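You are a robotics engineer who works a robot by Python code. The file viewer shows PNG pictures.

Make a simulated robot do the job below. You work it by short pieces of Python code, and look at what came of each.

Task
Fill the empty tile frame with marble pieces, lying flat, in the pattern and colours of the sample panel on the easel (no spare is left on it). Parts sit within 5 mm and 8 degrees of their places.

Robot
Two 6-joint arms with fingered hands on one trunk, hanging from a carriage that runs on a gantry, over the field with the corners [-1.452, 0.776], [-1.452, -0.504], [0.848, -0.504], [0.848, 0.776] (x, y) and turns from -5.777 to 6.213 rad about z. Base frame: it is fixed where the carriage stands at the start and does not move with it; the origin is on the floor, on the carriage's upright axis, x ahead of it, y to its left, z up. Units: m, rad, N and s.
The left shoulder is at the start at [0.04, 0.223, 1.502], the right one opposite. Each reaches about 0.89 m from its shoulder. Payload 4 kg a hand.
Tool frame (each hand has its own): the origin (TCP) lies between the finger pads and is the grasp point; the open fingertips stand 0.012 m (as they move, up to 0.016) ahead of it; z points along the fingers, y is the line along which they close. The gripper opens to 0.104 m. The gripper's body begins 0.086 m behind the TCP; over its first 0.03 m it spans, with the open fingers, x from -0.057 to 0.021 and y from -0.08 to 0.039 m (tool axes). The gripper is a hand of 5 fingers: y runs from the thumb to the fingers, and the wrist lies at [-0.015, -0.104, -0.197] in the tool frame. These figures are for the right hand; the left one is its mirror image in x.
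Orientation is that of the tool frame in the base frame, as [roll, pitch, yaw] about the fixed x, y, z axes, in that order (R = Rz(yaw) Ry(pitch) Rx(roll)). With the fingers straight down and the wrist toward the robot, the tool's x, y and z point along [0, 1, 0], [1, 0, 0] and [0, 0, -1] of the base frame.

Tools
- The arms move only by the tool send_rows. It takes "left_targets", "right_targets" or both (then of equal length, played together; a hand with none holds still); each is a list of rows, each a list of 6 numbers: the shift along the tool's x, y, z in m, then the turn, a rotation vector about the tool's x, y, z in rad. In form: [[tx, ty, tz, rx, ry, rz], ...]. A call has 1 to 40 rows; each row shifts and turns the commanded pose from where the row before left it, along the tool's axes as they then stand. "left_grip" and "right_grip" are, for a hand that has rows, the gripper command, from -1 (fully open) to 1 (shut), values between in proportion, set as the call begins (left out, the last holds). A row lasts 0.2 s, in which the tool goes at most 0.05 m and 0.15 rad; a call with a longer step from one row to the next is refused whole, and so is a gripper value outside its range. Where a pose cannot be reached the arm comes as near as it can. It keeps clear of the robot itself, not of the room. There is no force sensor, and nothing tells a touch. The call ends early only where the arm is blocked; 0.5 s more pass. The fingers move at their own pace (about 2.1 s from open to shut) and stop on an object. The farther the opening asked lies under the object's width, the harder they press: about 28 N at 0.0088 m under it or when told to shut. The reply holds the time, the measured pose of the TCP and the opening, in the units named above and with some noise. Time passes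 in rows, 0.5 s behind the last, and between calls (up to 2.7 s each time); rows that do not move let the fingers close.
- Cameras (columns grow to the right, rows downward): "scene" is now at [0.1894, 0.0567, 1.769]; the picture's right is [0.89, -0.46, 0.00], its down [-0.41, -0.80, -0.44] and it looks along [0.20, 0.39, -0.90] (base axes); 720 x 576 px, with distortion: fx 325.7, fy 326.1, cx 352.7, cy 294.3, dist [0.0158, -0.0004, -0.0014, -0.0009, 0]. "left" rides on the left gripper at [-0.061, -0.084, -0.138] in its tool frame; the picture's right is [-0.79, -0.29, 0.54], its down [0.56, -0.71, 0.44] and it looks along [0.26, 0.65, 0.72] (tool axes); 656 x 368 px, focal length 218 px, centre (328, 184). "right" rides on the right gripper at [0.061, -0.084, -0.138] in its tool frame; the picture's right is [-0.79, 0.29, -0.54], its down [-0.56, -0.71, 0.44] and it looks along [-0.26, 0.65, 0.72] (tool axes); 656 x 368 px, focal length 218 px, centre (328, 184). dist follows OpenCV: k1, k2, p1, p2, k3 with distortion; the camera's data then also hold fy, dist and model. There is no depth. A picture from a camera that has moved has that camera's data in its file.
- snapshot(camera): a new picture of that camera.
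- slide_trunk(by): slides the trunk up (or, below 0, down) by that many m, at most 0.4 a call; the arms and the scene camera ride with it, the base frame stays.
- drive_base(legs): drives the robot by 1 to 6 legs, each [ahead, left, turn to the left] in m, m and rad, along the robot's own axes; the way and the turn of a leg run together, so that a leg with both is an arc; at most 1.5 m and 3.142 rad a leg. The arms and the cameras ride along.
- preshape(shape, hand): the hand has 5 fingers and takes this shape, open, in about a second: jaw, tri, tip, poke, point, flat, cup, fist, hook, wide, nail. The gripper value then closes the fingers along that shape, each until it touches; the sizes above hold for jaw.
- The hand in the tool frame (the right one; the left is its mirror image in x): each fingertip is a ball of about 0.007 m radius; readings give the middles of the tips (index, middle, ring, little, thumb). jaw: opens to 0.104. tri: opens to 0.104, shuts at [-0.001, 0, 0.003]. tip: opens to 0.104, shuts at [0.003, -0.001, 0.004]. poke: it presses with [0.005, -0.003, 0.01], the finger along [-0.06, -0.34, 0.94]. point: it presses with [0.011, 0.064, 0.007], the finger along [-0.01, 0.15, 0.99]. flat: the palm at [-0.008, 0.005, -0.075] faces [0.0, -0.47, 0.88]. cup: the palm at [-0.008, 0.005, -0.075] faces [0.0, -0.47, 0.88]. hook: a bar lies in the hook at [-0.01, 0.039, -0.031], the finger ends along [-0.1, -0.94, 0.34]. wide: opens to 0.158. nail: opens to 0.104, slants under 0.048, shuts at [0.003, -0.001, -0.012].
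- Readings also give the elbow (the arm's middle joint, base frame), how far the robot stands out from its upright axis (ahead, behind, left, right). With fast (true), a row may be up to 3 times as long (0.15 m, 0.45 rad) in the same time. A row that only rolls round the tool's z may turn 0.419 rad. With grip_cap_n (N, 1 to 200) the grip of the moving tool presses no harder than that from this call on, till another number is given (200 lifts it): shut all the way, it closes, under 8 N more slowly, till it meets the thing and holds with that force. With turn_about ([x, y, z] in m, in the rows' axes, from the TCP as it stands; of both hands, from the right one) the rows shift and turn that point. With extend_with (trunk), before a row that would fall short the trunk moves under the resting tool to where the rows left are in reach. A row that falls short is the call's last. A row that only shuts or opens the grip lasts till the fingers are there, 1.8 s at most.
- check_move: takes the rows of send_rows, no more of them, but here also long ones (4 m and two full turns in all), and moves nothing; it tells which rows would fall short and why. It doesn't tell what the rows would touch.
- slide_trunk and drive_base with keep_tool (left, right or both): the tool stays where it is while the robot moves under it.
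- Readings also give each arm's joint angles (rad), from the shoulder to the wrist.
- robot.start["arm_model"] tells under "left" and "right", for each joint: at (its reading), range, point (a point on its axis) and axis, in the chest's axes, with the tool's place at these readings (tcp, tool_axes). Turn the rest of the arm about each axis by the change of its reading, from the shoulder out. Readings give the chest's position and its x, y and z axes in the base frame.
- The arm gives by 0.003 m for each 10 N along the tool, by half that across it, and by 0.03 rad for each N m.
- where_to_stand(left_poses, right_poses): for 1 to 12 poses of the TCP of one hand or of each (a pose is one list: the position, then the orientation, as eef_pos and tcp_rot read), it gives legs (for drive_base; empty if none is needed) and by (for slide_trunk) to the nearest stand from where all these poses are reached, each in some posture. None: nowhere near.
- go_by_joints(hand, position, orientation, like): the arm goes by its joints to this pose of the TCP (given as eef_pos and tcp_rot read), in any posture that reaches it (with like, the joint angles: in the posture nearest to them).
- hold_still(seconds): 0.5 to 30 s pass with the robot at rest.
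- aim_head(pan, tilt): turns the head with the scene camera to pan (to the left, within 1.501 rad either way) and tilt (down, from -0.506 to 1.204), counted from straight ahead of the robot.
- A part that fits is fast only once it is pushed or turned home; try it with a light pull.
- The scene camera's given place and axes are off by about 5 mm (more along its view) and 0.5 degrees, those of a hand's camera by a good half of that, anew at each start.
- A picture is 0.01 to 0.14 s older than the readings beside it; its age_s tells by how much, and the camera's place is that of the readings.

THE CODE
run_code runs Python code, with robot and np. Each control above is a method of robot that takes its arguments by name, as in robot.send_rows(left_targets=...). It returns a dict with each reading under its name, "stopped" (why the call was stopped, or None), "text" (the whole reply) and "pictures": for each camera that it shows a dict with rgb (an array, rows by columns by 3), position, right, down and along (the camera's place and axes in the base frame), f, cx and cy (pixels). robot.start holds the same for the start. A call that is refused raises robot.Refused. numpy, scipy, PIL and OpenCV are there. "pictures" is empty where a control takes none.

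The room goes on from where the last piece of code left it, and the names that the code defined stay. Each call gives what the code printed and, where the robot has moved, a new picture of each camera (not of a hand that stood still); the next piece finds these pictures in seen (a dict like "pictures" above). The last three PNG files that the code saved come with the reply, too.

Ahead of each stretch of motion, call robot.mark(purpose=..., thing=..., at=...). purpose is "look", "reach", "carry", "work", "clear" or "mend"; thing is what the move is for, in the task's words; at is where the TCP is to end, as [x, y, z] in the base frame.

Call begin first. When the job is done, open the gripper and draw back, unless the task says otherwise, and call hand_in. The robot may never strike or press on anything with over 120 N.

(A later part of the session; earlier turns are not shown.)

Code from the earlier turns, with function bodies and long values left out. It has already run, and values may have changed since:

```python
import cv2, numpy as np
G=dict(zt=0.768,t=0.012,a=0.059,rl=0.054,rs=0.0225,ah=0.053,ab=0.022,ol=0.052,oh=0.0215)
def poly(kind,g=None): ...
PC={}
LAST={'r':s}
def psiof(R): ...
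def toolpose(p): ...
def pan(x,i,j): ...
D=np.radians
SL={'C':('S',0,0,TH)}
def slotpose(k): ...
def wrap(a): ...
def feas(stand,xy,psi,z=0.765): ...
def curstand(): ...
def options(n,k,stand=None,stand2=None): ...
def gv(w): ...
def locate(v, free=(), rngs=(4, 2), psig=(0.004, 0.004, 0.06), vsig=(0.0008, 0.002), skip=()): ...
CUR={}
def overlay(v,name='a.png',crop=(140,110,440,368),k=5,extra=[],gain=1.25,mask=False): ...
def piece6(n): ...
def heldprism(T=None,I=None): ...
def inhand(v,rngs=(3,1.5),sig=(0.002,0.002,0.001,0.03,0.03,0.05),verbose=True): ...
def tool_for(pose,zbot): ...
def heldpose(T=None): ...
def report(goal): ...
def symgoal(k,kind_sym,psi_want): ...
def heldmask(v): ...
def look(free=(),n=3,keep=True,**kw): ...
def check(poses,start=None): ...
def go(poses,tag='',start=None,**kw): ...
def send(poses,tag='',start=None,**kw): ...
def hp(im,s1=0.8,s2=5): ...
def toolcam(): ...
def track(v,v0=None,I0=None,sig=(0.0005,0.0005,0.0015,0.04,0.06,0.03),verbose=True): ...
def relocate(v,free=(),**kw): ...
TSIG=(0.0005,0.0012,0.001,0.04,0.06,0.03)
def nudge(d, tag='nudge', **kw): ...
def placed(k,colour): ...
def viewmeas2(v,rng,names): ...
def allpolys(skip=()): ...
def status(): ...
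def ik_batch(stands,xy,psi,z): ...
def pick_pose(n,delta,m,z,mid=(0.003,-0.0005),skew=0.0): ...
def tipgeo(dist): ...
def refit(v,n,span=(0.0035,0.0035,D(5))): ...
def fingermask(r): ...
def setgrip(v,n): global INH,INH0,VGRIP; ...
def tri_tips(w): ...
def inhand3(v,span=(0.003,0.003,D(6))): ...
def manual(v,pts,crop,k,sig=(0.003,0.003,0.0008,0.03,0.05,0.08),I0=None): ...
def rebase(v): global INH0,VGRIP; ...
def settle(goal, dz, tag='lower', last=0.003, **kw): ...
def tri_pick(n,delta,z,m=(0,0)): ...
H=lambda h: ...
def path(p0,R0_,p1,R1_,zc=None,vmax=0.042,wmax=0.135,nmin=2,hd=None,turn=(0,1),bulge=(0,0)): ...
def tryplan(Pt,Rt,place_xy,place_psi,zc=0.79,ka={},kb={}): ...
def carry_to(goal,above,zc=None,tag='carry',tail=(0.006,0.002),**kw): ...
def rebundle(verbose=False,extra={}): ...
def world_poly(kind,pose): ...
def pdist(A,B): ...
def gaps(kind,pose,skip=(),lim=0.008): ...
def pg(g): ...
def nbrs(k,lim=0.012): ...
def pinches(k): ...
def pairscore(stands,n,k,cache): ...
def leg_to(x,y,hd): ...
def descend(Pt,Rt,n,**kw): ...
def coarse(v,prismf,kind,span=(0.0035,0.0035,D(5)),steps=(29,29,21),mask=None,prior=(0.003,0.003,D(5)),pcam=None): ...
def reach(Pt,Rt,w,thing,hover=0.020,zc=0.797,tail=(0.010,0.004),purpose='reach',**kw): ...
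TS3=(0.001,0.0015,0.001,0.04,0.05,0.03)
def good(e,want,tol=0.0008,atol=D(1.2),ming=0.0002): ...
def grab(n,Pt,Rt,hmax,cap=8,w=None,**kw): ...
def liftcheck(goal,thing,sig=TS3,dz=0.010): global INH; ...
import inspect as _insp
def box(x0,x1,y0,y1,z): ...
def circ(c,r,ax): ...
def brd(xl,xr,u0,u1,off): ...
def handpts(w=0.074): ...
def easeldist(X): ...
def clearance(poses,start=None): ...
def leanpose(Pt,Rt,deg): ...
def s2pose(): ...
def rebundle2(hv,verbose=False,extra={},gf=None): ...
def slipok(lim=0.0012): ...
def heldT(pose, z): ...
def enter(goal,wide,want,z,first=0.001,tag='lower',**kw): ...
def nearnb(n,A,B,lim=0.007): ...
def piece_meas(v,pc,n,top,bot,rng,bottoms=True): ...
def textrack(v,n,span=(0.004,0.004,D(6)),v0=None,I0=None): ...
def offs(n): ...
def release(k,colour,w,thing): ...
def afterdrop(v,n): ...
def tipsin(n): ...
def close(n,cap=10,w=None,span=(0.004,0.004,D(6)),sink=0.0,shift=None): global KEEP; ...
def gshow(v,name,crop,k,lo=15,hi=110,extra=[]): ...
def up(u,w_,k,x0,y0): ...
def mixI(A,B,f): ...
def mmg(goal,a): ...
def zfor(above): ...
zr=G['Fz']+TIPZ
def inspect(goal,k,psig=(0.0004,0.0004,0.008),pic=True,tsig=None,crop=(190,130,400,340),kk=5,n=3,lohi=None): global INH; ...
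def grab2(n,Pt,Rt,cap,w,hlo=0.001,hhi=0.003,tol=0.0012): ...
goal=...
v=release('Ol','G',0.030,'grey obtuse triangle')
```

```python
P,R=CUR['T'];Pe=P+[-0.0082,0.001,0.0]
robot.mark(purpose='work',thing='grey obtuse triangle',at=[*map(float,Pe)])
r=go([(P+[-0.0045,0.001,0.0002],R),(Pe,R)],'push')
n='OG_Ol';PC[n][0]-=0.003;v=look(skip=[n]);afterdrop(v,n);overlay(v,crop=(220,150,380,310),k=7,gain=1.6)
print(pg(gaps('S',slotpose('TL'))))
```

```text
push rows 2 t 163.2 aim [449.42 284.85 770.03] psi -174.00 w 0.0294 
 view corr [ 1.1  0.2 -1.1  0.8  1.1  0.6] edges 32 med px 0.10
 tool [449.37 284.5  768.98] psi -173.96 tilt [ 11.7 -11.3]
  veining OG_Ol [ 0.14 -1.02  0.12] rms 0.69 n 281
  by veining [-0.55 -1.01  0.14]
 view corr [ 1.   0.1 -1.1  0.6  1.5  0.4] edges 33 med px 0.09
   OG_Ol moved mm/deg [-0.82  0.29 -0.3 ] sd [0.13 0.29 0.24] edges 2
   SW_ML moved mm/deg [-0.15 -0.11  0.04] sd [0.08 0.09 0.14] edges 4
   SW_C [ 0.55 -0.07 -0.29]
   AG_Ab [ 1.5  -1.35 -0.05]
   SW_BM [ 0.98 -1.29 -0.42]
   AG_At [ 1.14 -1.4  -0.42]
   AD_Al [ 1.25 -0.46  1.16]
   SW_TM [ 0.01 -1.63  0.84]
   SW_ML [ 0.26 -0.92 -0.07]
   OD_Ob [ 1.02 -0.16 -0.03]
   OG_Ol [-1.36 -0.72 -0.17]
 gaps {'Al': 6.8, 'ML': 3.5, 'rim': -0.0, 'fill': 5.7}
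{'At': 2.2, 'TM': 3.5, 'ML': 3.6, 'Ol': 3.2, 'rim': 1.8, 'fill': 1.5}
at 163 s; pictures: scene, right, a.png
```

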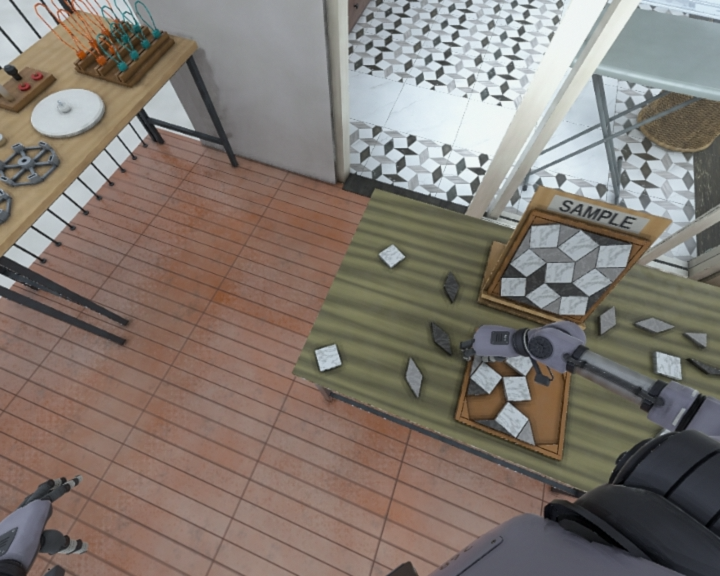

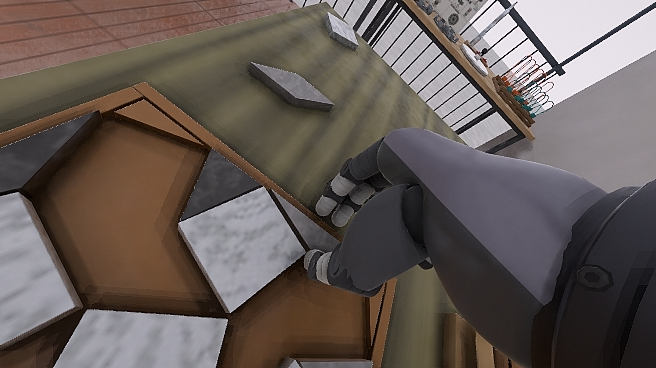

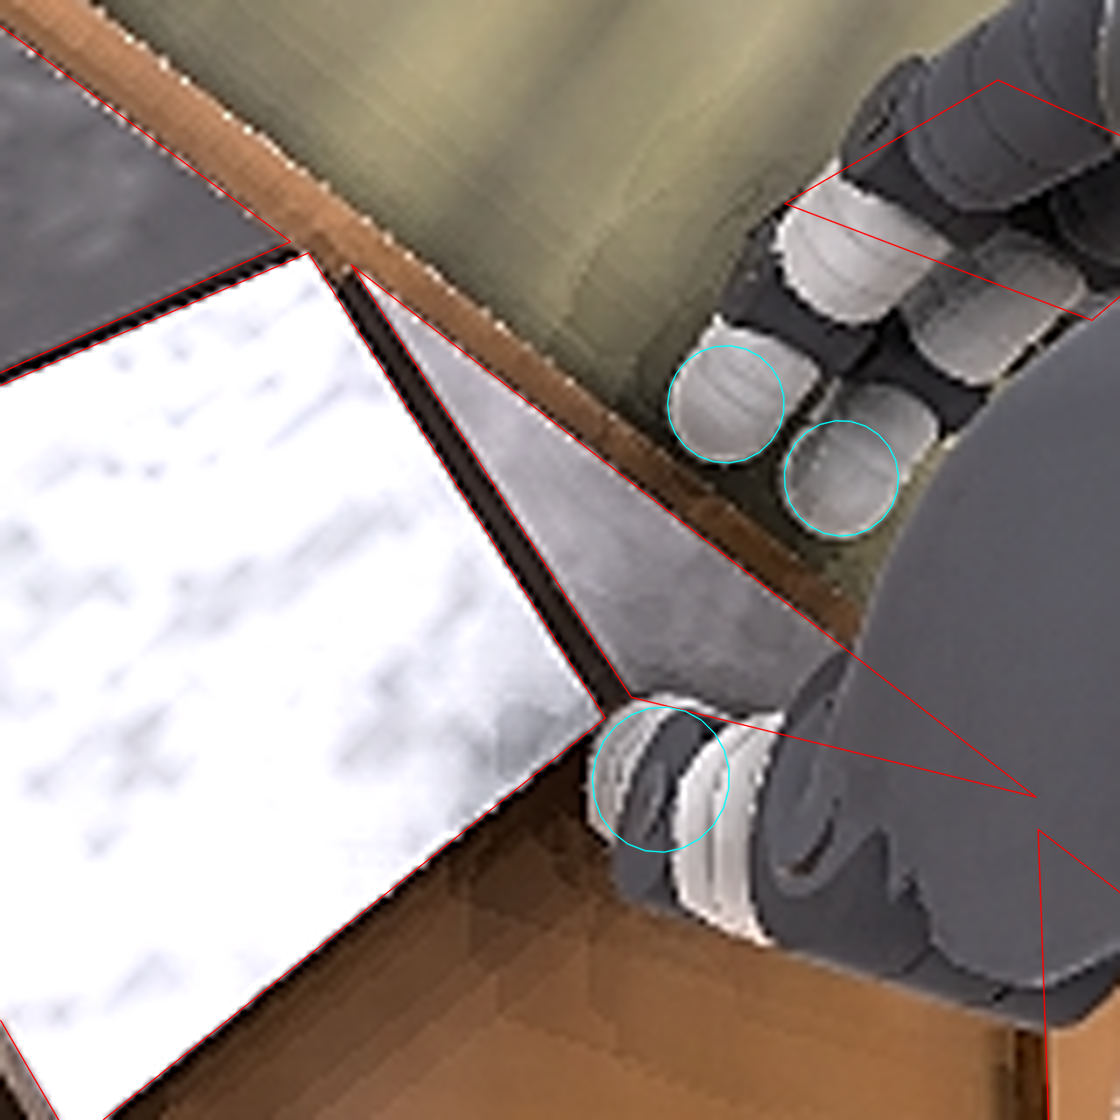

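```python
n='S1';Pt,Rt=tri_pick(n,0,H(0.0035));print(Pt,np.degrees(psiof(Rt)))
Q=tryplan(Pt,Rt,slotpose('TL'),D(112.5))
P,R=CUR['T'];print(clearance(path(P,R,Pt+[0,0,0.03],Rt,zc=0.797)))
r=reach(Pt,Rt,0.074,'white square for the top left corner')
v=look([n]);overlay(v,k=2,crop=(0,0,656,368))
```

```text
[0.1397 0.5089 0.7596] 148.71907985724343
 rows 14 14 margin 0.38 0.34 err 0.0000 q5 [-0.95 -0.52] step 0.24 pick q [ 0.56  0.23  0.    0.7   0.53 -0.68 -0.53]
[102 105  99  82  66  56  57  67  90 115 138 155 162]
 sim margin 0.37 q5 [-0.96 -0.52] max step 0.21
reach rows 15 t 166.7 aim [139.75 508.91 779.63] psi 148.72 w 0.0732 
 view corr [ 0.6 -0.4 -0.8  0.7  1.  -0. ] edges 3 med px 0.04
   S1 moved mm/deg [-1.32 -0.9  -0.3 ] sd [0.86 0.85 0.28] edges 3
 tool [140.2  510.28 779.98] psi 148.75 tilt [-1.7  1.2]
at 167 s; pictures: scene, right, a.png
```

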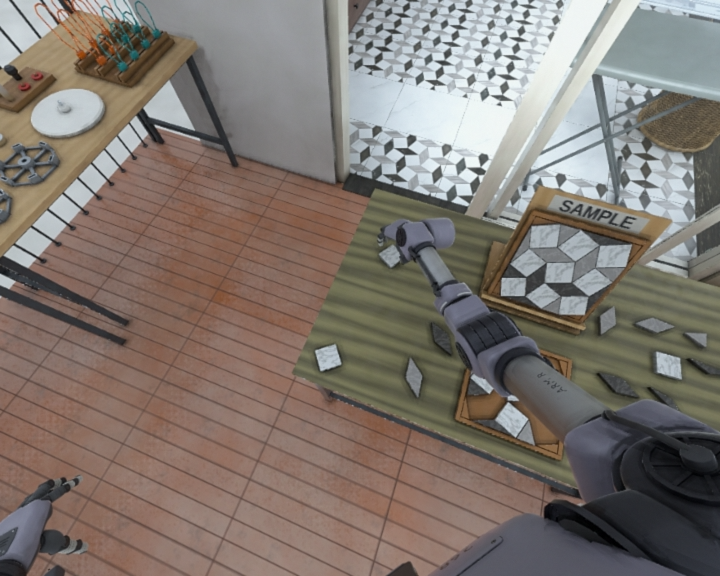

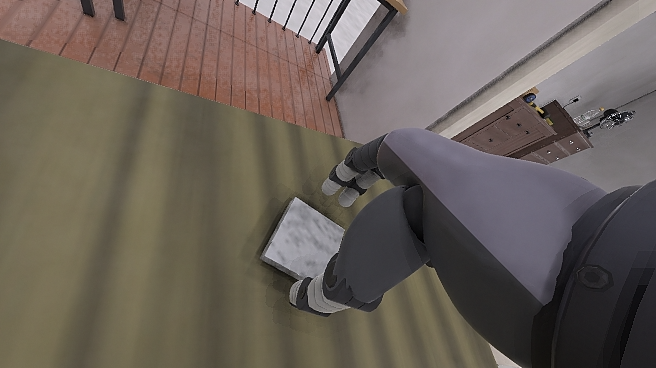

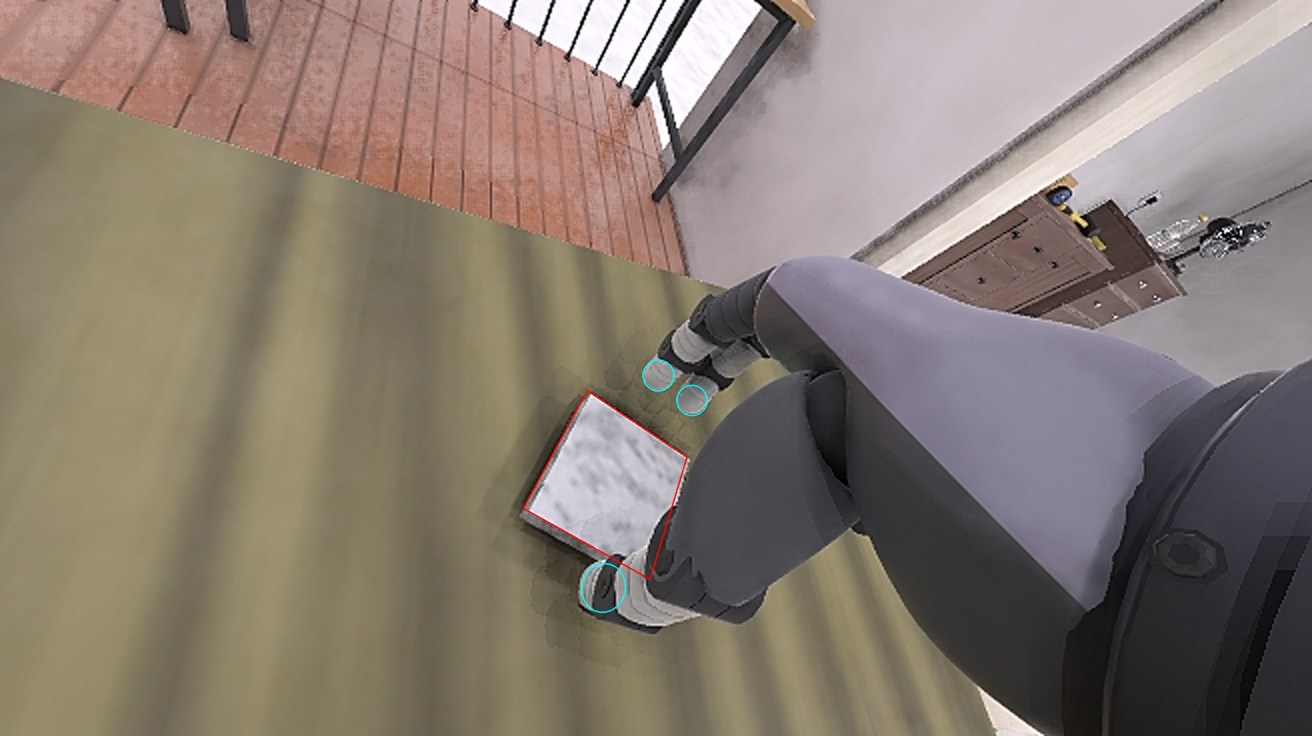

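```python
PC[n][:2]+=[0.001,0.0007]
Pt,Rt=tri_pick(n,0,H(0.0035))
v=grab2(n,Pt,Rt,10,None,hlo=0.0022,hhi=0.0042,tol=0.003)
overlay(v,crop=(240,170,380,310),k=8,gain=1.2,extra=heldprism())
```

```text
down rows 3 t 167.7 aim [139.43 508.71 759.63] psi 148.42 w 0.0732 
 view corr [-0.   0.8 -1.3 -0.8  0.5  0.4] edges 3 med px 0.06
   S1 moved mm/deg [-0.17  0.09  0.13] sd [0.28 0.28 0.2 ] edges 3
 tool [138.98 508.42 760.14] psi 148.25 tilt [-1.1 -0.4]
 off aim [-0.45 -0.3   0.51] tips over table 4.0
 tips [[44.4, 10.4, 11.5], [44.0, -9.7, 11.1], [-44.7, 1.4, 13.1]]
close 169.0 0.0538 [[0.0085, 0.0337, 0.004], [-0.0099, 0.0337, 0.0032], [-0.0002, -0.0353, 0.003]]
Traceback (most recent call last):
  File "code117", line 6, in grab2
    return close(n,cap=cap,w=w,shift=sh if sh.any() else None)
  File "code108", line 7, in close
    v=look(skip=[n]);v['bad']=[n];refit(v,n,span);setgrip(v,n);CUR['T']=toolpose(v['p']);print(' pushed by',np.round((PC[n]-KEEP)*[1e3,1e3,57.3],2),'tips',tipsin(n).tolist());PC[n]=KEEP
  File "code26", line 42, in look
    CUR['v']=v;CUR['T']=locate(v,free,**kw);P,R=CUR['T']
                        ~~~~~~^^^^^^^^^^^^^
  File "code21", line 38, in locate
    v['p']=corr(raw_,x[:6]);v['ms']=ms;sd=np.sqrt(np.diag(np.linalg.inv(H)))*sig
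                                                                        ^
UnboundLocalError: cannot access local variable 'H' where it is not associated with a value
at 169 s; pictures: scene, right
```

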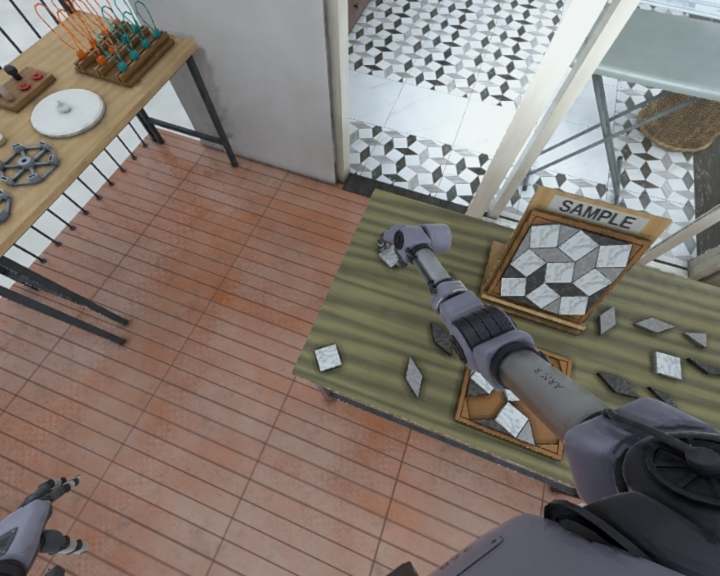

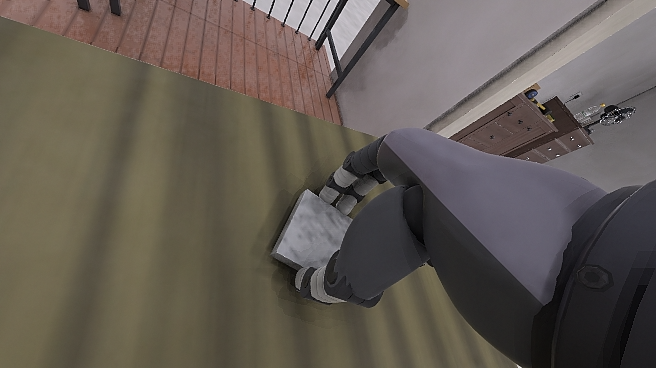

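```python
locate_old=locate
def locate(v,free=(),**kw):
    try: return locate_old(v,free,**kw)
    except UnboundLocalError:
        v['p']=v['raw'];v['ms']=[];print(' no landmarks');return toolpose(v['p'])
v=look(skip=[n],n=6);v['bad']=[n];refit(v,n,(0.004,0.004,D(6)));setgrip(v,n);CUR['T']=toolpose(v['p']);print(' pushed by',np.round((PC[n]-KEEP)*[1e3,1e3,57.3],2),'tips',tipsin(n).tolist());PC[n]=KEEP
overlay(v,crop=(240,170,380,310),k=8,gain=1.2,extra=heldprism())
```

```text
no landmarks
 tool [138.05 508.57 759.54] psi 148.30 tilt [-0.7 -0.9]
  coarse S1 [-0.57  0.29  0.  ] score 10.6 5
 view corr [ 0.1 -0.1 -0.2  0.1  0.2  0.1] edges 3 med px 0.03
   S1 moved mm/deg [-0.07  0.03  0.24] sd [0.66 0.65 0.28] edges 3
 in hand [-1.05 -0.58  3.39] yaw 89.51
 pushed by [-0.64  0.32  0.24] tips [[34.4, 9.3, 11.4], [34.2, -9.1, 12.2], [-34.7, 1.2, 12.4]]
at 169 s; pictures: a.png
```

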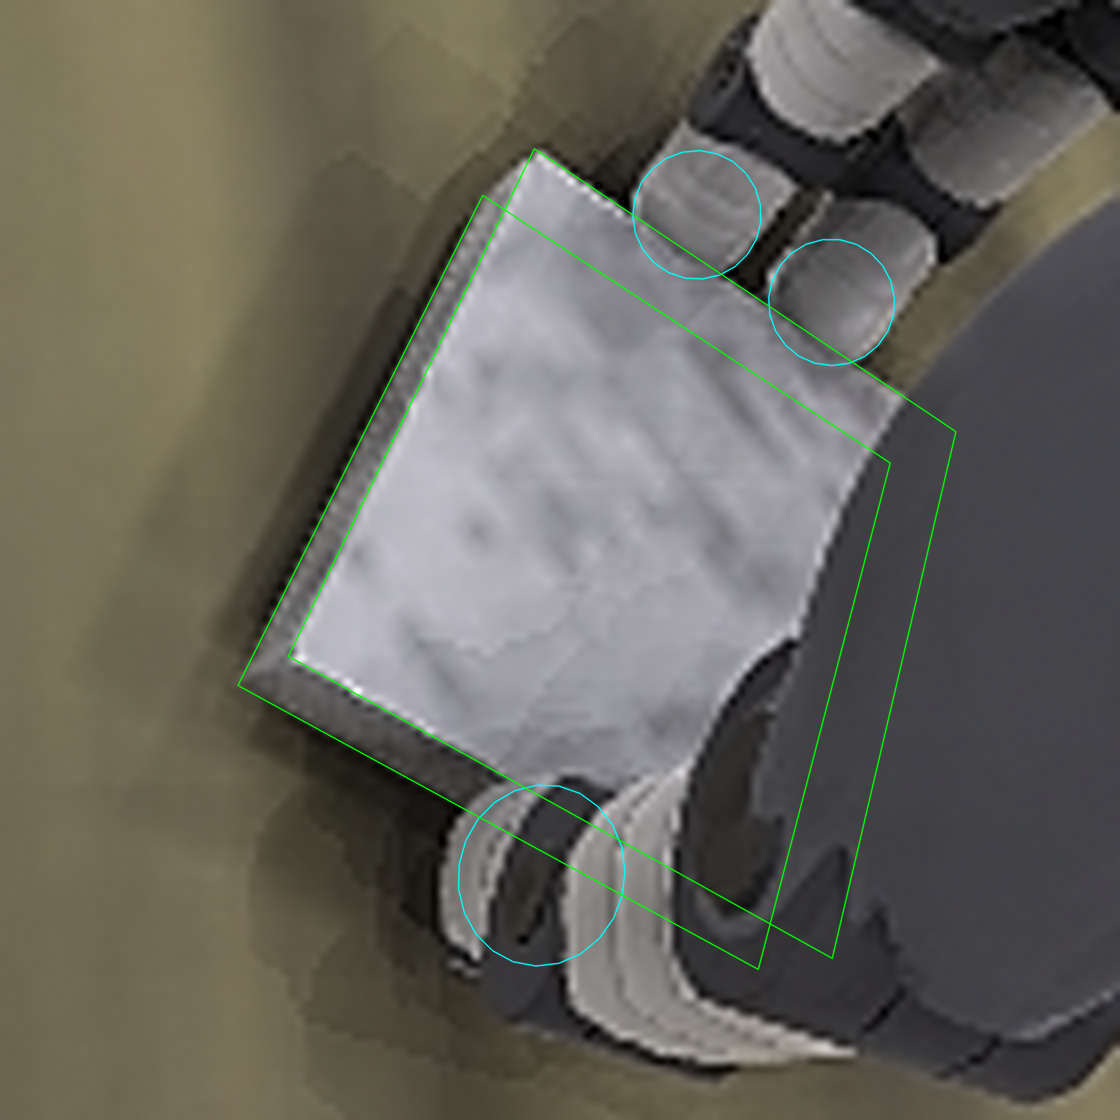

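```python
goal=symgoal('TL',[0,90,180,270],D(112.5))
v=liftcheck(goal,'white square for the top left corner',sig=TSIG)
if slipok():
    Pt,Rt=tool_for(goal,G['Ff']+0.0165);P,R=CUR['T'];print(clearance(path(P,R,Pt+[0,0,0.006],Rt,zc=0.792,bulge=(-0.03,-0.04))))
    r=carry_to(goal+[0,-0.0005,0],0.0168,bulge=(-0.03,-0.04))
    v,e=inspect(goal,'TL',psig=(0.0004,0.0004,0.008));status()
```

```text
lift rows 2 t 169.9 aim [138.07 508.58 769.85] psi 148.30 w 0.0522 
[[0.0085, 0.0337, 0.004], [-0.0099, 0.0337, 0.0032], [-0.0002, -0.0353, 0.003]]
 no landmarks
 tool [137.63 508.03 769.9 ] psi 148.21 tilt [-2.7  2. ]
 slip [0.06 0.35 0.02 0.12 1.16 0.35] sd [0.09 0.13 0.22 0.18 0.18 0.08] rms 0.18 n 3020 px shift [ 0.2  -0.52]
[160 164 170 147 127 115 108  92  70  55  57  63  66]
 sim margin 0.33 q5 [-0.89 -0.58] max step 0.24
carry rows 15 t 173.3 aim [483.1  320.21 784.37] psi 112.35 w 0.0521 
 view corr [ 0.3  0.4  0.2 -1.5  0.1  1.3] edges 26 med px 0.11
   AG_At moved mm/deg [0. 0. 0.] sd [0.4  0.4  0.46] edges 0
   SW_TM moved mm/deg [-0.27  0.11  0.04] sd [0.17 0.12 0.25] edges 3
   SW_ML moved mm/deg [ 0.09 -0.18 -0.1 ] sd [0.1  0.1  0.15] edges 4
   OG_Ol moved mm/deg [-0.13  0.14  0.14] sd [0.09 0.21 0.14] edges 3
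 tool [484.24 321.06 787.26] psi 112.56 tilt [23.7  6.9]
 slip [-0.13  0.37  0.54 -0.03  0.84  0.72] sd [0.14 0.21 0.36 0.3  0.31 0.14] rms 0.26 n 3020 px shift [ 0.07 -0.27]
 held piece off goal mm/deg [ 1.33  0.44 -0.16] above floor 19.2 tilt deg [-0.63 -0.11]
 gaps {'At': 0.9, 'TM': 2.1, 'ML': 4.3, 'Ol': 4.9, 'rim': 1.4, 'fill': 1.6} tips over rim 17.4
   SW_C [ 0.55 -0.07 -0.29]
   AG_Ab [ 1.5  -1.35 -0.05]
   SW_BM [ 0.98 -1.29 -0.42]
   AG_At [ 1.14 -1.4  -0.42]
   AD_Al [ 1.25 -0.46  1.16]
   SW_TM [-0.27 -1.52  0.88]
   SW_ML [ 0.35 -1.1  -0.17]
   OD_Ob [ 1.02 -0.16 -0.03]
   OG_Ol [-1.49 -0.58 -0.02]
at 173 s; pictures: scene, right, a.png
```

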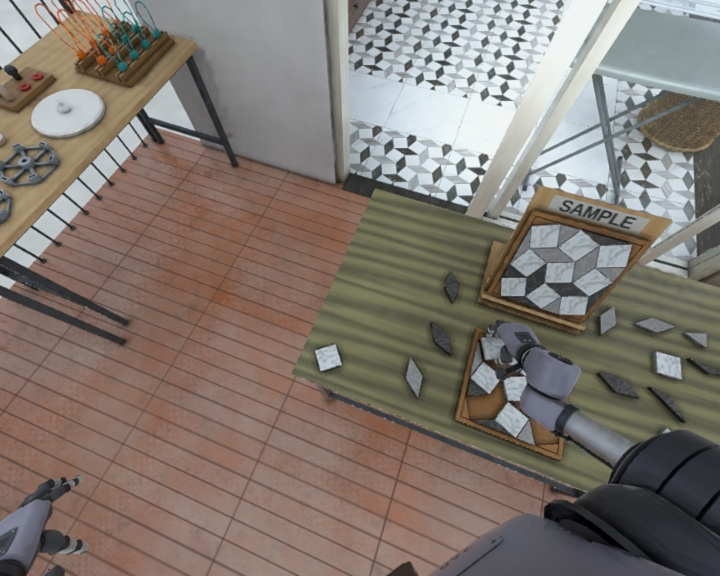

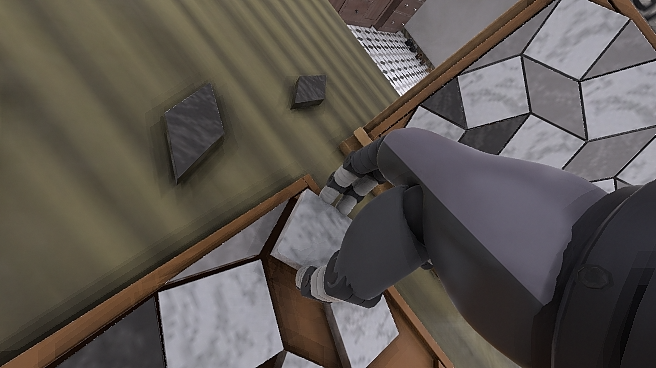

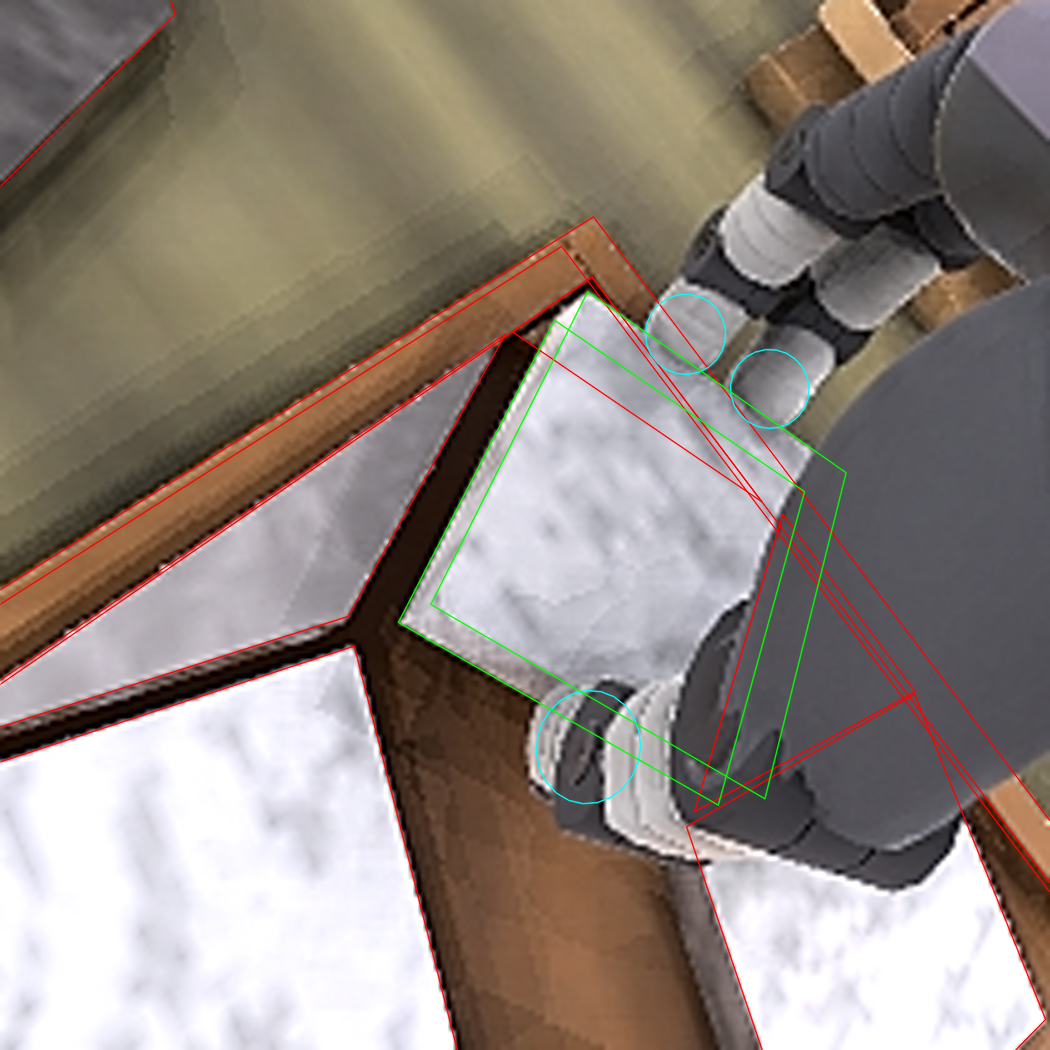

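```python
r=enter(goal,(-0.3,-0.9),(-0.4,-0.1),zr+0.0007,first=0.004)
v,e=inspect(goal,'TL',psig=(0.0003,0.0003,0.006))
```

```text
lower rows 3 t 174.8 aim [482.5  320.51 770.57] psi 112.72 w 0.0521 
 view corr [-1.  -0.4 -0.  -1.3 -1.4  0.1] edges 24 med px 0.16
   AG_At moved mm/deg [0. 0. 0.] sd [0.3  0.3  0.34] edges 0
   SW_TM moved mm/deg [-0.02  0.03  0.05] sd [0.16 0.12 0.23] edges 3
   SW_ML moved mm/deg [ 0.01  0.06 -0.03] sd [0.09 0.1  0.14] edges 4
   OG_Ol moved mm/deg [ 0.07  0.16 -0.06] sd [0.09 0.21 0.13] edges 2
 tool [482.16 319.96 770.71] psi 112.63 tilt [23.   7.5]
 slip [-0.23  0.31  0.7  -0.32  0.6   0.66] sd [0.15 0.21 0.37 0.31 0.33 0.16] rms 0.27 n 2962 px shift [ 0.03 -0.07]
 held piece off goal mm/deg [-0.62 -0.68 -0.03] above floor 2.5 tilt deg [-0.7  -0.51]
 gaps {'At': 3.1, 'TM': 3.5, 'ML': 3.2, 'Ol': 2.4, 'rim': 1.2, 'fill': 1.9} tips over rim 0.8
at 175 s; pictures: scene, right, a.png
```

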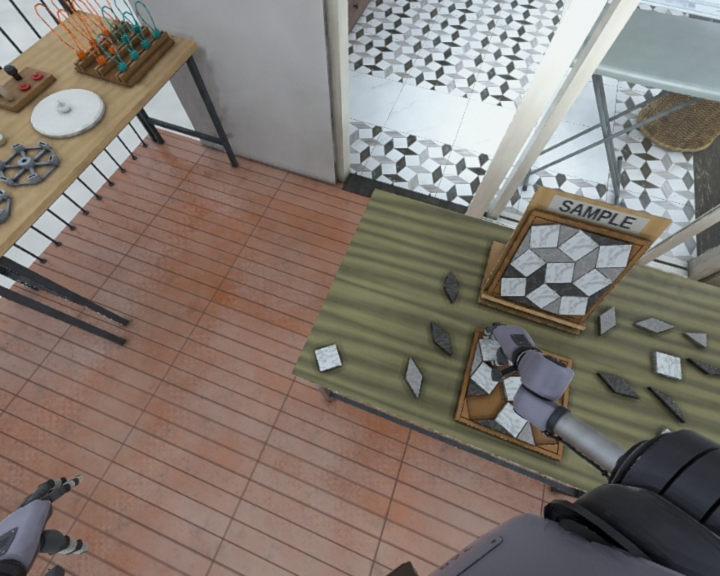

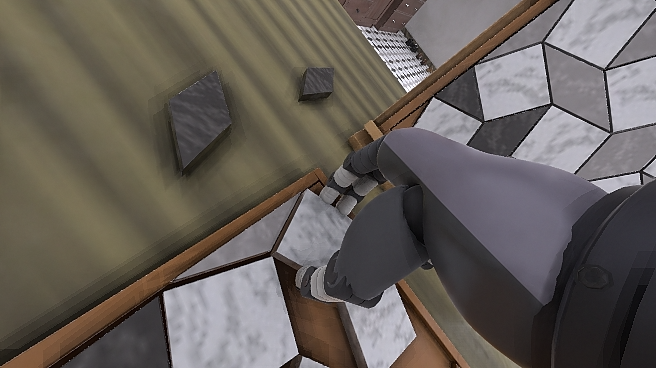

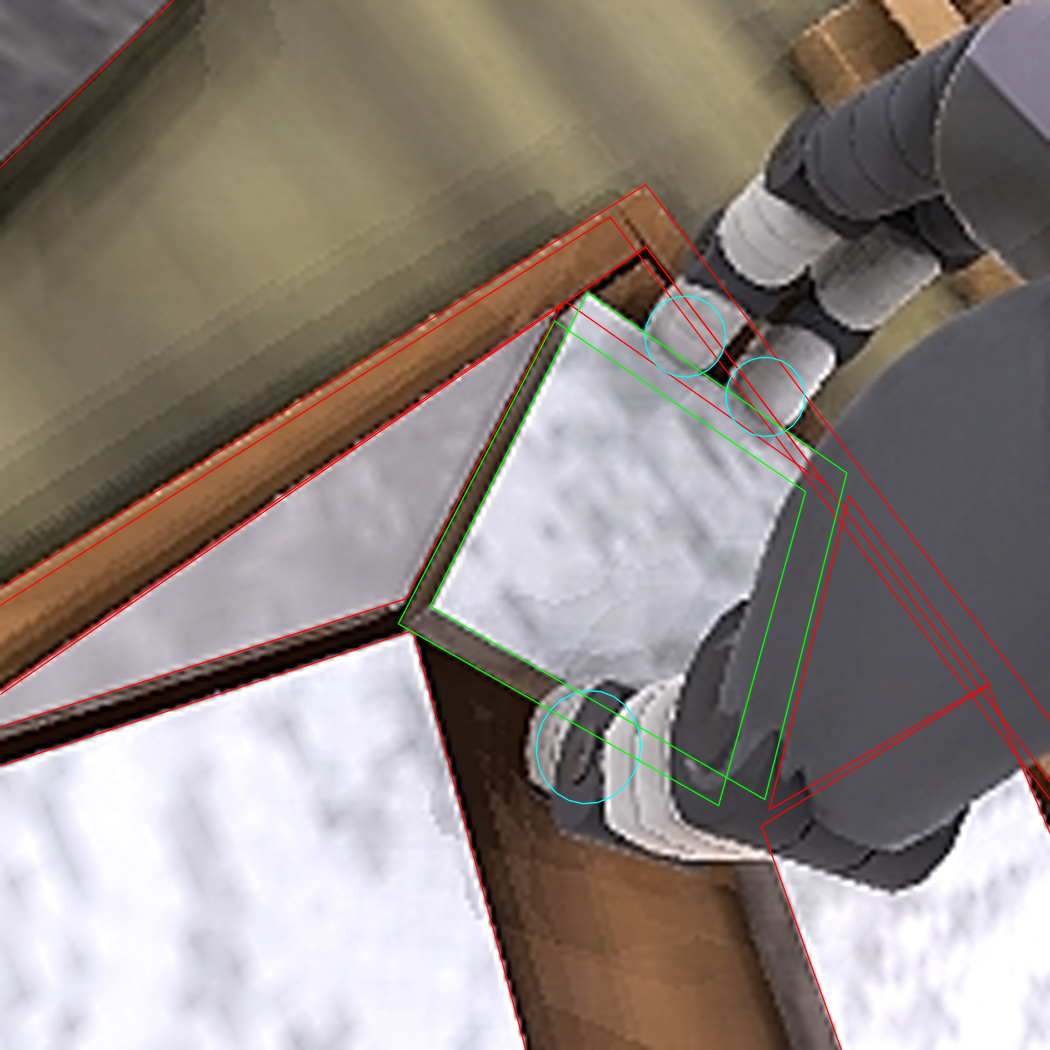

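```python
v=release('TL','W',0.065,'white square, top left corner');overlay(v,crop=(190,130,430,368),k=4,gain=1.4)
def bestfit(k,skip=()):
    from scipy.optimize import minimize
    sp=slotpose(k);f=lambda x:-min(gaps(SL[k][0],sp+x*[1e-3,1e-3,D(1)],skip=skip).values())*1000
    o=minimize(f,np.zeros(3),method='Nelder-Mead',options=dict(initial_simplex=np.r_[np.zeros((1,3)),np.eye(3)],xatol=0.02,fatol=0.005))
    def sm(x):
        g=np.array(list(gaps(SL[k][0],sp+x*[1e-3,1e-3,D(1)],skip=skip).values()))*1000;return np.log(np.exp(-g/0.5).sum())
    o=minimize(sm,o.x,method='Nelder-Mead',options=dict(initial_simplex=o.x+np.r_[np.zeros((1,3)),np.eye(3)*0.5],xatol=0.02,fatol=0.001))
    print(' best pose in',k,np.round(o.x,2),pg(gaps(SL[k][0],sp+o.x*[1e-3,1e-3,D(1)],skip=skip)));return o.x
bestfit('Rtl');print(options('RG1','Rtl'));print(options('RD2','Rbl'),options('RD1','Rbl'),options('S4','BL'))
```

```text
open 176.3 0.0667 [[0.0088, 0.0425, 0.0036], [-0.0098, 0.0404, 0.0029], [-0.0001, -0.0414, 0.0024]]
 view corr [-0.7 -1.3  0.6 -0.9  0.2 -0.8] edges 27 med px 0.17
 tool [482.99 319.38 770.25] psi 112.60 tilt [22.3  8.7]
  veining SW_TL [ 0.95 -0.99  0.54] rms 0.45 n 1897
  by veining [ 0.33 -1.66  0.51]
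 view corr [-0.1 -0.6  0.4  1.3 -2.  -1.6] edges 26 med px 0.16
   SW_TL moved mm/deg [0.45 0.01 0.04] sd [0.14 0.13 0.24] edges 3
   AG_At moved mm/deg [0. 0. 0.] sd [0.4  0.4  0.46] edges 0
   SW_TM moved mm/deg [0.39 0.12 0.01] sd [0.19 0.12 0.28] edges 3
   SW_ML moved mm/deg [0.08 0.2  0.15] sd [0.37 0.18 0.19] edges 2
   OG_Ol moved mm/deg [ 0.5  -0.33  0.35] sd [0.11 0.32 0.17] edges 2
   SW_C [ 0.55 -0.07 -0.29]
   AG_Ab [ 1.5  -1.35 -0.05]
   SW_BM [ 0.98 -1.29 -0.42]
   AG_At [ 1.14 -1.4  -0.42]
   AD_Al [ 1.25 -0.46  1.16]
   SW_TM [ 0.1  -1.38  0.94]
   SW_ML [ 0.45 -0.84 -0.04]
   OD_Ob [ 1.02 -0.16 -0.03]
   OG_Ol [-0.92 -0.75  0.27]
   SW_TL [ 0.78 -1.65  0.55]
 gaps {'At': 1.9, 'TM': 2.2, 'ML': 1.8, 'Ol': 3.1, 'rim': 2.4, 'fill': 3.0}
 best pose in Rtl [ 0.13 -0.92  0.58] {'C': 1.3, 'At': 3.3, 'TM': 1.3, 'ML': 1.3, 'Ol': 5.0, 'TL': 1.3}
[(63.0, 67.5, 0.0, 185.0, 247.0, 0.39, 0.65, -0.98, -1.36), (63.0, 112.5, 0.0, 230.0, 292.0, 0.45, 0.15, -1.49, -1.86), (117.0, 247.5, 180.0, 185.0, 67.0, 0.39, 0.41, -0.98, -1.04), (117.0, 292.5, 180.0, 230.0, 112.0, 0.45, 0.23, -1.49, -0.41)]
[(46.0, 67.5, 180.0, 24.0, -23.0, 0.17, 0.04, -1.66, -1.97), (46.0, 112.5, 180.0, 69.0, 22.0, 0.2, 0.28, -1.17, -1.56), (46.0, 247.5, 180.0, 204.0, 157.0, 0.78, 0.08, -1.11, -0.15), (46.0, 292.5, 180.0, 249.0, 202.0, 0.31, 0.19, -1.7, -0.51), (134.0, 247.5, 0.0, 24.0, 157.0, 0.17, 0.08, -1.66, -0.15), (134.0, 292.5, 0.0, 69.0, 202.0, 0.2, 0.19, -1.17, -0.51), (226.0, 67.5, 0.0, 204.0, -23.0, 0.78, 0.04, -1.11, -1.97), (226.0, 112.5, 0.0, 249.0, 22.0, 0.31, 0.28, -1.7, -1.56)] [(18.0, 67.5, 180.0, -5.0, -23.0, 0.4, 0.04, -1.54, -1.97), (18.0, 112.5, 180.0, 40.0, 22.0, 0.4, 0.28, -1.36, -1.56), (18.0, 247.5, 180.0, 175.0, 157.0, 0.81, 0.08, -0.96, -0.15), (162.0, 247.5, 0.0, -5.0, 157.0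, 0.4, 0.08, -1.54, -0.15), (162.0, 292.5, 0.0, 40.0, 202.0, 0.4, 0.19, -1.36, -0.51), (198.0, 67.5, 0.0, 175.0, -23.0, 0.81, 0.04, -0.96, -1.97)] []
at 176 s; pictures: scene, right, a.png
```

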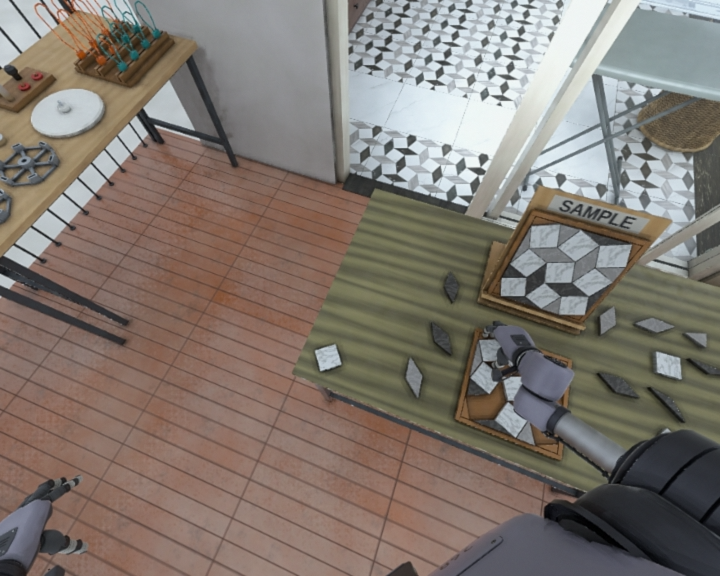

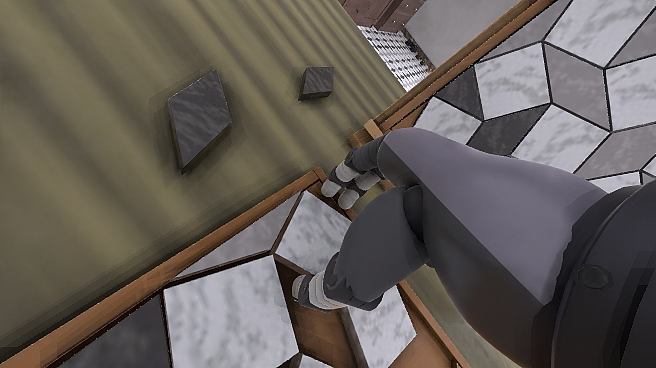

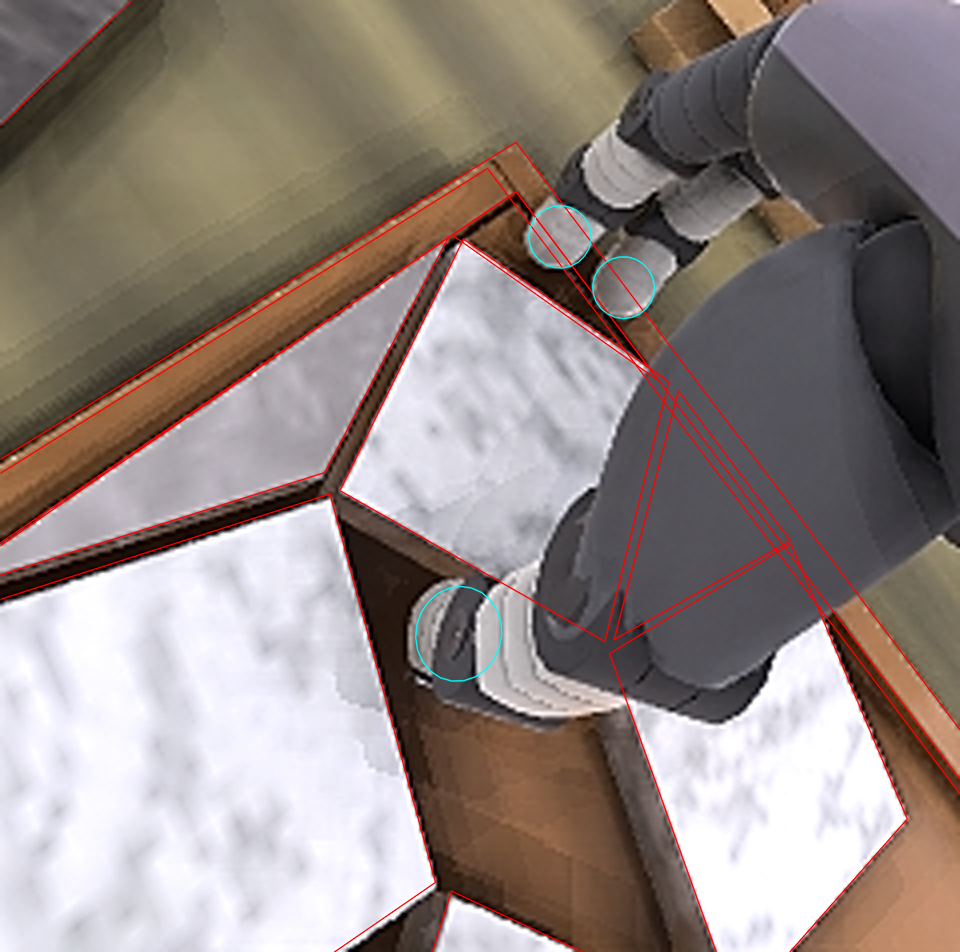

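```python
for k,d in (('SW_TM',0.0003),('OG_Ol',0.0005),('SW_TL',0.0004)): PC[k][0]-=d
PC['OG_Ol'][1:]+=[0.0002,-D(0.3)]
v=look(['SW_TL'],rngs=(2.5,1.5),psig=(0.0005,0.0005,0.01));print(offs('SW_TL'),tipsin('SW_TL').tolist(),pg(gaps('S',PC['SW_TL'],skip=['SW_TL'])))
def thumbgap(n):
    T=tipsin(n)[2]/1000;L=poly(n[0]);d=[]
    for i in range(len(L)):
        t=L[(i+1)%len(L)]-L[i];nn=np.array([t[1],-t[0]])/np.linalg.norm(t);d.append((T[:2]-L[i])@nn)
    return max(d)-np.sqrt(0.0072**2-max(0,T[2]-G['t'])**2)
g=thumbgap('SW_TL');P,R=CUR['T'];u=np.array([-0.383,0.924,0]);print('thumb gap',g)
Pe=P+u*(g+0.0022)+[0,0,0.0008]
robot.mark(purpose='work',thing='white square, top left corner',at=[*map(float,Pe)])
r=go([(P+u*g*0.8+[0,0,0.0008],R),(Pe,R)],'push')
n='SW_TL';PC[n][:2]+=u[:2]*0.002;v=look(skip=[n]);PC[n],rms=textrack(v,n);relocate(v,[n],rngs=(1.5,),psig=(0.0004,0.0004,0.008));CUR['T']=toolpose(v['p']);print(offs(n),pg(gaps('S',PC[n],skip=[n])));bestfit('Rtl')
overlay(v,crop=(190,130,430,368),k=4,gain=1.4)
```

```text
view corr [-0.6 -1.3  0.6 -0.7 -0.  -0.6] edges 28 med px 0.12
   SW_TL moved mm/deg [-0.03  0.17 -0.14] sd [0.12 0.11 0.25] edges 3
 tool [483.01 319.46 770.35] psi 112.60 tilt [21.9  8.6]
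[ 0.35 -1.48  0.41] [[43.2, 9.9, 14.4], [41.0, -8.7, 15.5], [-40.8, 1.4, 15.8]] {'At': 2.3, 'TM': 2.4, 'ML': 1.9, 'Ol': 2.9, 'rim': 2.0, 'fill': 2.8}
thumb gap 0.005694803217684483
push rows 2 t 177.2 aim [479.99 326.75 771.15] psi 112.60 w 0.0667 
 view corr [ 0.  -1.7  0.8 -0.3 -0.3  1.3] edges 23 med px 0.17
 tool [481.14 325.85 770.92] psi 112.54 tilt [21.4  8.7]
  veining SW_TL [ 0.15 -0.03  0.05] rms 0.37 n 1871
 view corr [ 0.2 -0.6  0.6  3.1 -1.2 -0. ] edges 24 med px 0.16
   SW_TL moved mm/deg [ 0.36 -0.17  0.01] sd [0.13 0.12 0.24] edges 3
[0.09 0.17 0.47] {'At': 1.9, 'TM': 3.2, 'ML': 3.5, 'Ol': 3.3, 'rim': 1.5, 'fill': 1.1}
 best pose in Rtl [-1.22 -0.8  -0.17] {'C': 2.0, 'At': 3.6, 'TM': 1.5, 'ML': 1.5, 'Ol': 4.1, 'TL': 2.0}
at 177 s; pictures: scene, right, a.png
```

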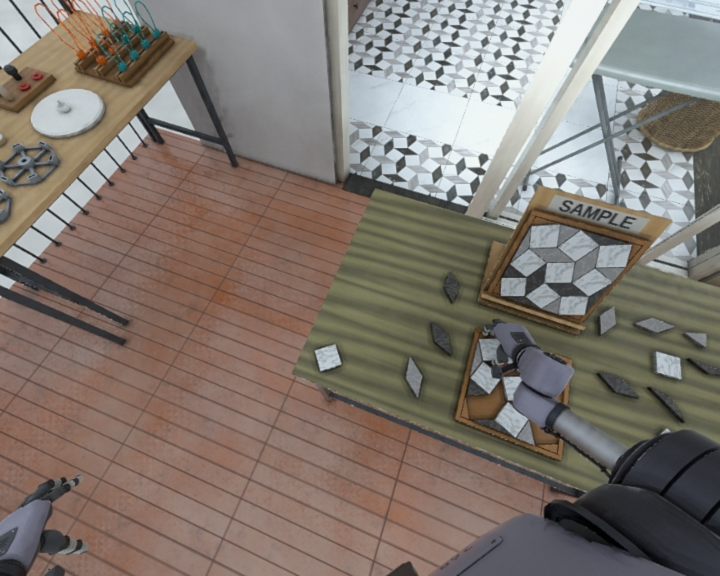

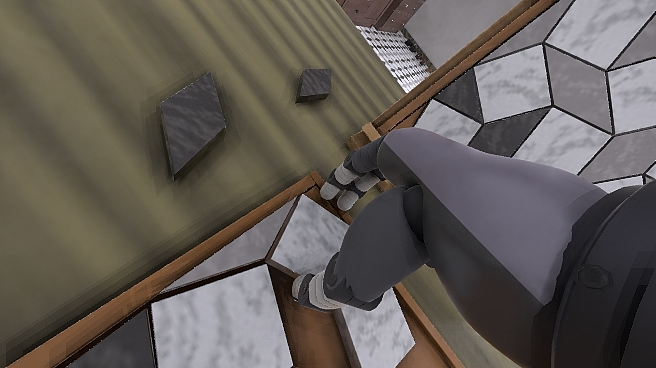

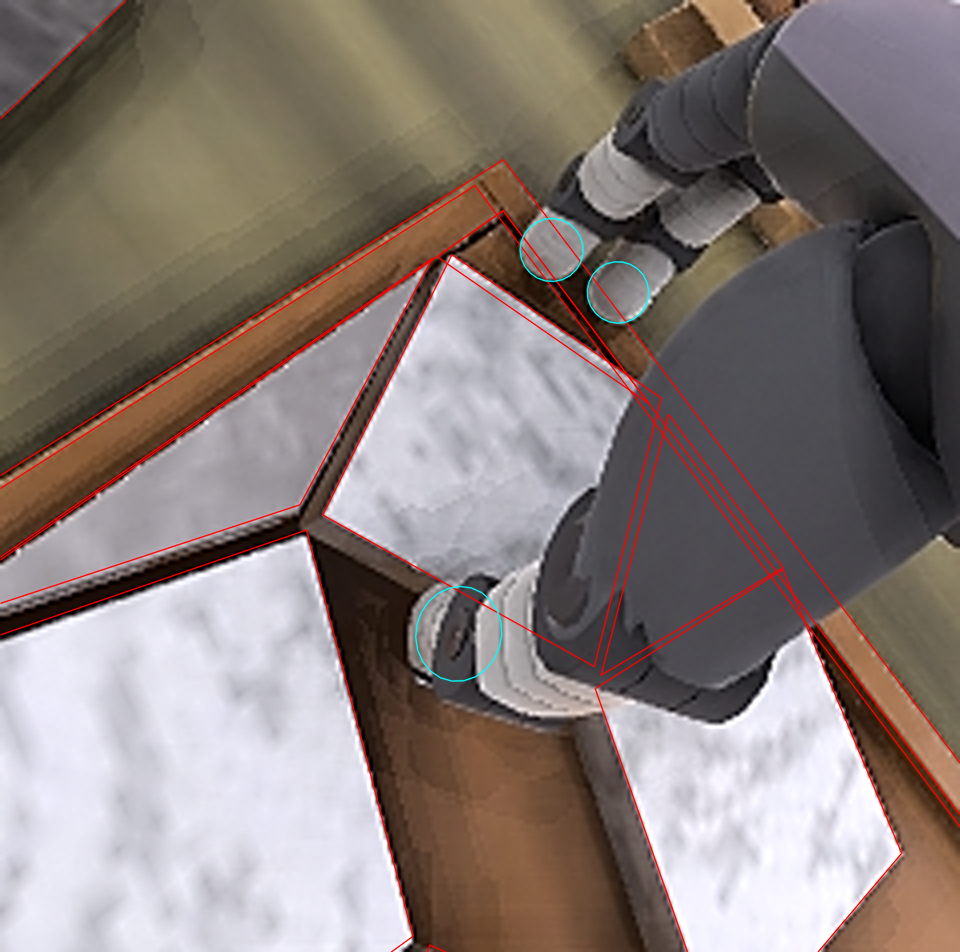

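```python
src=_insp.getsource(locate_old).replace('def locate(','def locate_old(').replace("raw_=v.get('raw',v['p']);v['raw']=raw_","raw_=v.get('raw',v['p']);v['raw']=raw_;x[:6]=v.get('x6',0)").replace("v['p']=corr(raw_,x[:6]);v['ms']=ms;","v['p']=corr(raw_,x[:6]);v['x6']=x[:6].copy();v['ms']=ms;")
LOCSRC=src;exec(src)
v=look(['SW_TL'],rngs=(3,1.5),psig=(0.0005,0.0005,0.01));print(offs('SW_TL'));bestfit('Rtl')
def rh_m(delta):
    d=(delta%180)
    sgn=1 if delta<180 else -1
    return sgn*(0.0045*np.array([0.924,-0.383]) if d<90 else 0.0047*np.array([-0.924,-0.383]))
n='RG1';dl=67.5;Pt,Rt=tri_pick(n,dl,H(0.0036),rh_m(dl));print(Pt,np.degrees(psiof(Rt)))
Q=tryplan(Pt,Rt,slotpose('Rtl'),D(247.5))
r=reach(Pt,Rt,0.056,'grey rhombus')
v=look([n]);overlay(v,crop=(190,130,430,368),k=4,gain=1.4)
```

```text
view corr [ 0.  -1.7  0.7 -0.1 -0.1  1.5] edges 25 med px 0.15
   SW_TL moved mm/deg [-0.39  0.25 -0.16] sd [0.12 0.12 0.26] edges 3
 tool [481.14 325.83 770.97] psi 112.53 tilt [21.2  8.9]
[-0.3   0.42  0.32]
 best pose in Rtl [-1.53 -0.69 -0.17] {'C': 2.2, 'At': 3.6, 'TM': 1.5, 'ML': 1.5, 'Ol': 3.8, 'TL': 2.3}
[0.3088 0.1826 0.7597] -175.04681001680402
 rows 14 13 margin 0.34 0.41 err 0.0000 q5 [-1.35 -0.54] step 0.25 pick q [-0.51  0.21  0.    1.97  0.67 -0.98 -0.88]
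 sim margin 0.34 q5 [-1.04 -0.55] max step 0.24
reach rows 15 t 180.7 aim [308.78 182.63 779.73] psi -175.05 w 0.0551 
 view corr [-0.3 -0.7 -0.5  1.  -0.7  0.1] edges 13 med px 0.06
   RG1 moved mm/deg [-0.24  0.31  0.03] sd [0.52 0.35 0.18] edges 4
 tool [308.26 184.36 778.47] psi -175.00 tilt [-0.7 -2.3]
at 181 s; pictures: scene, right, a.png
```

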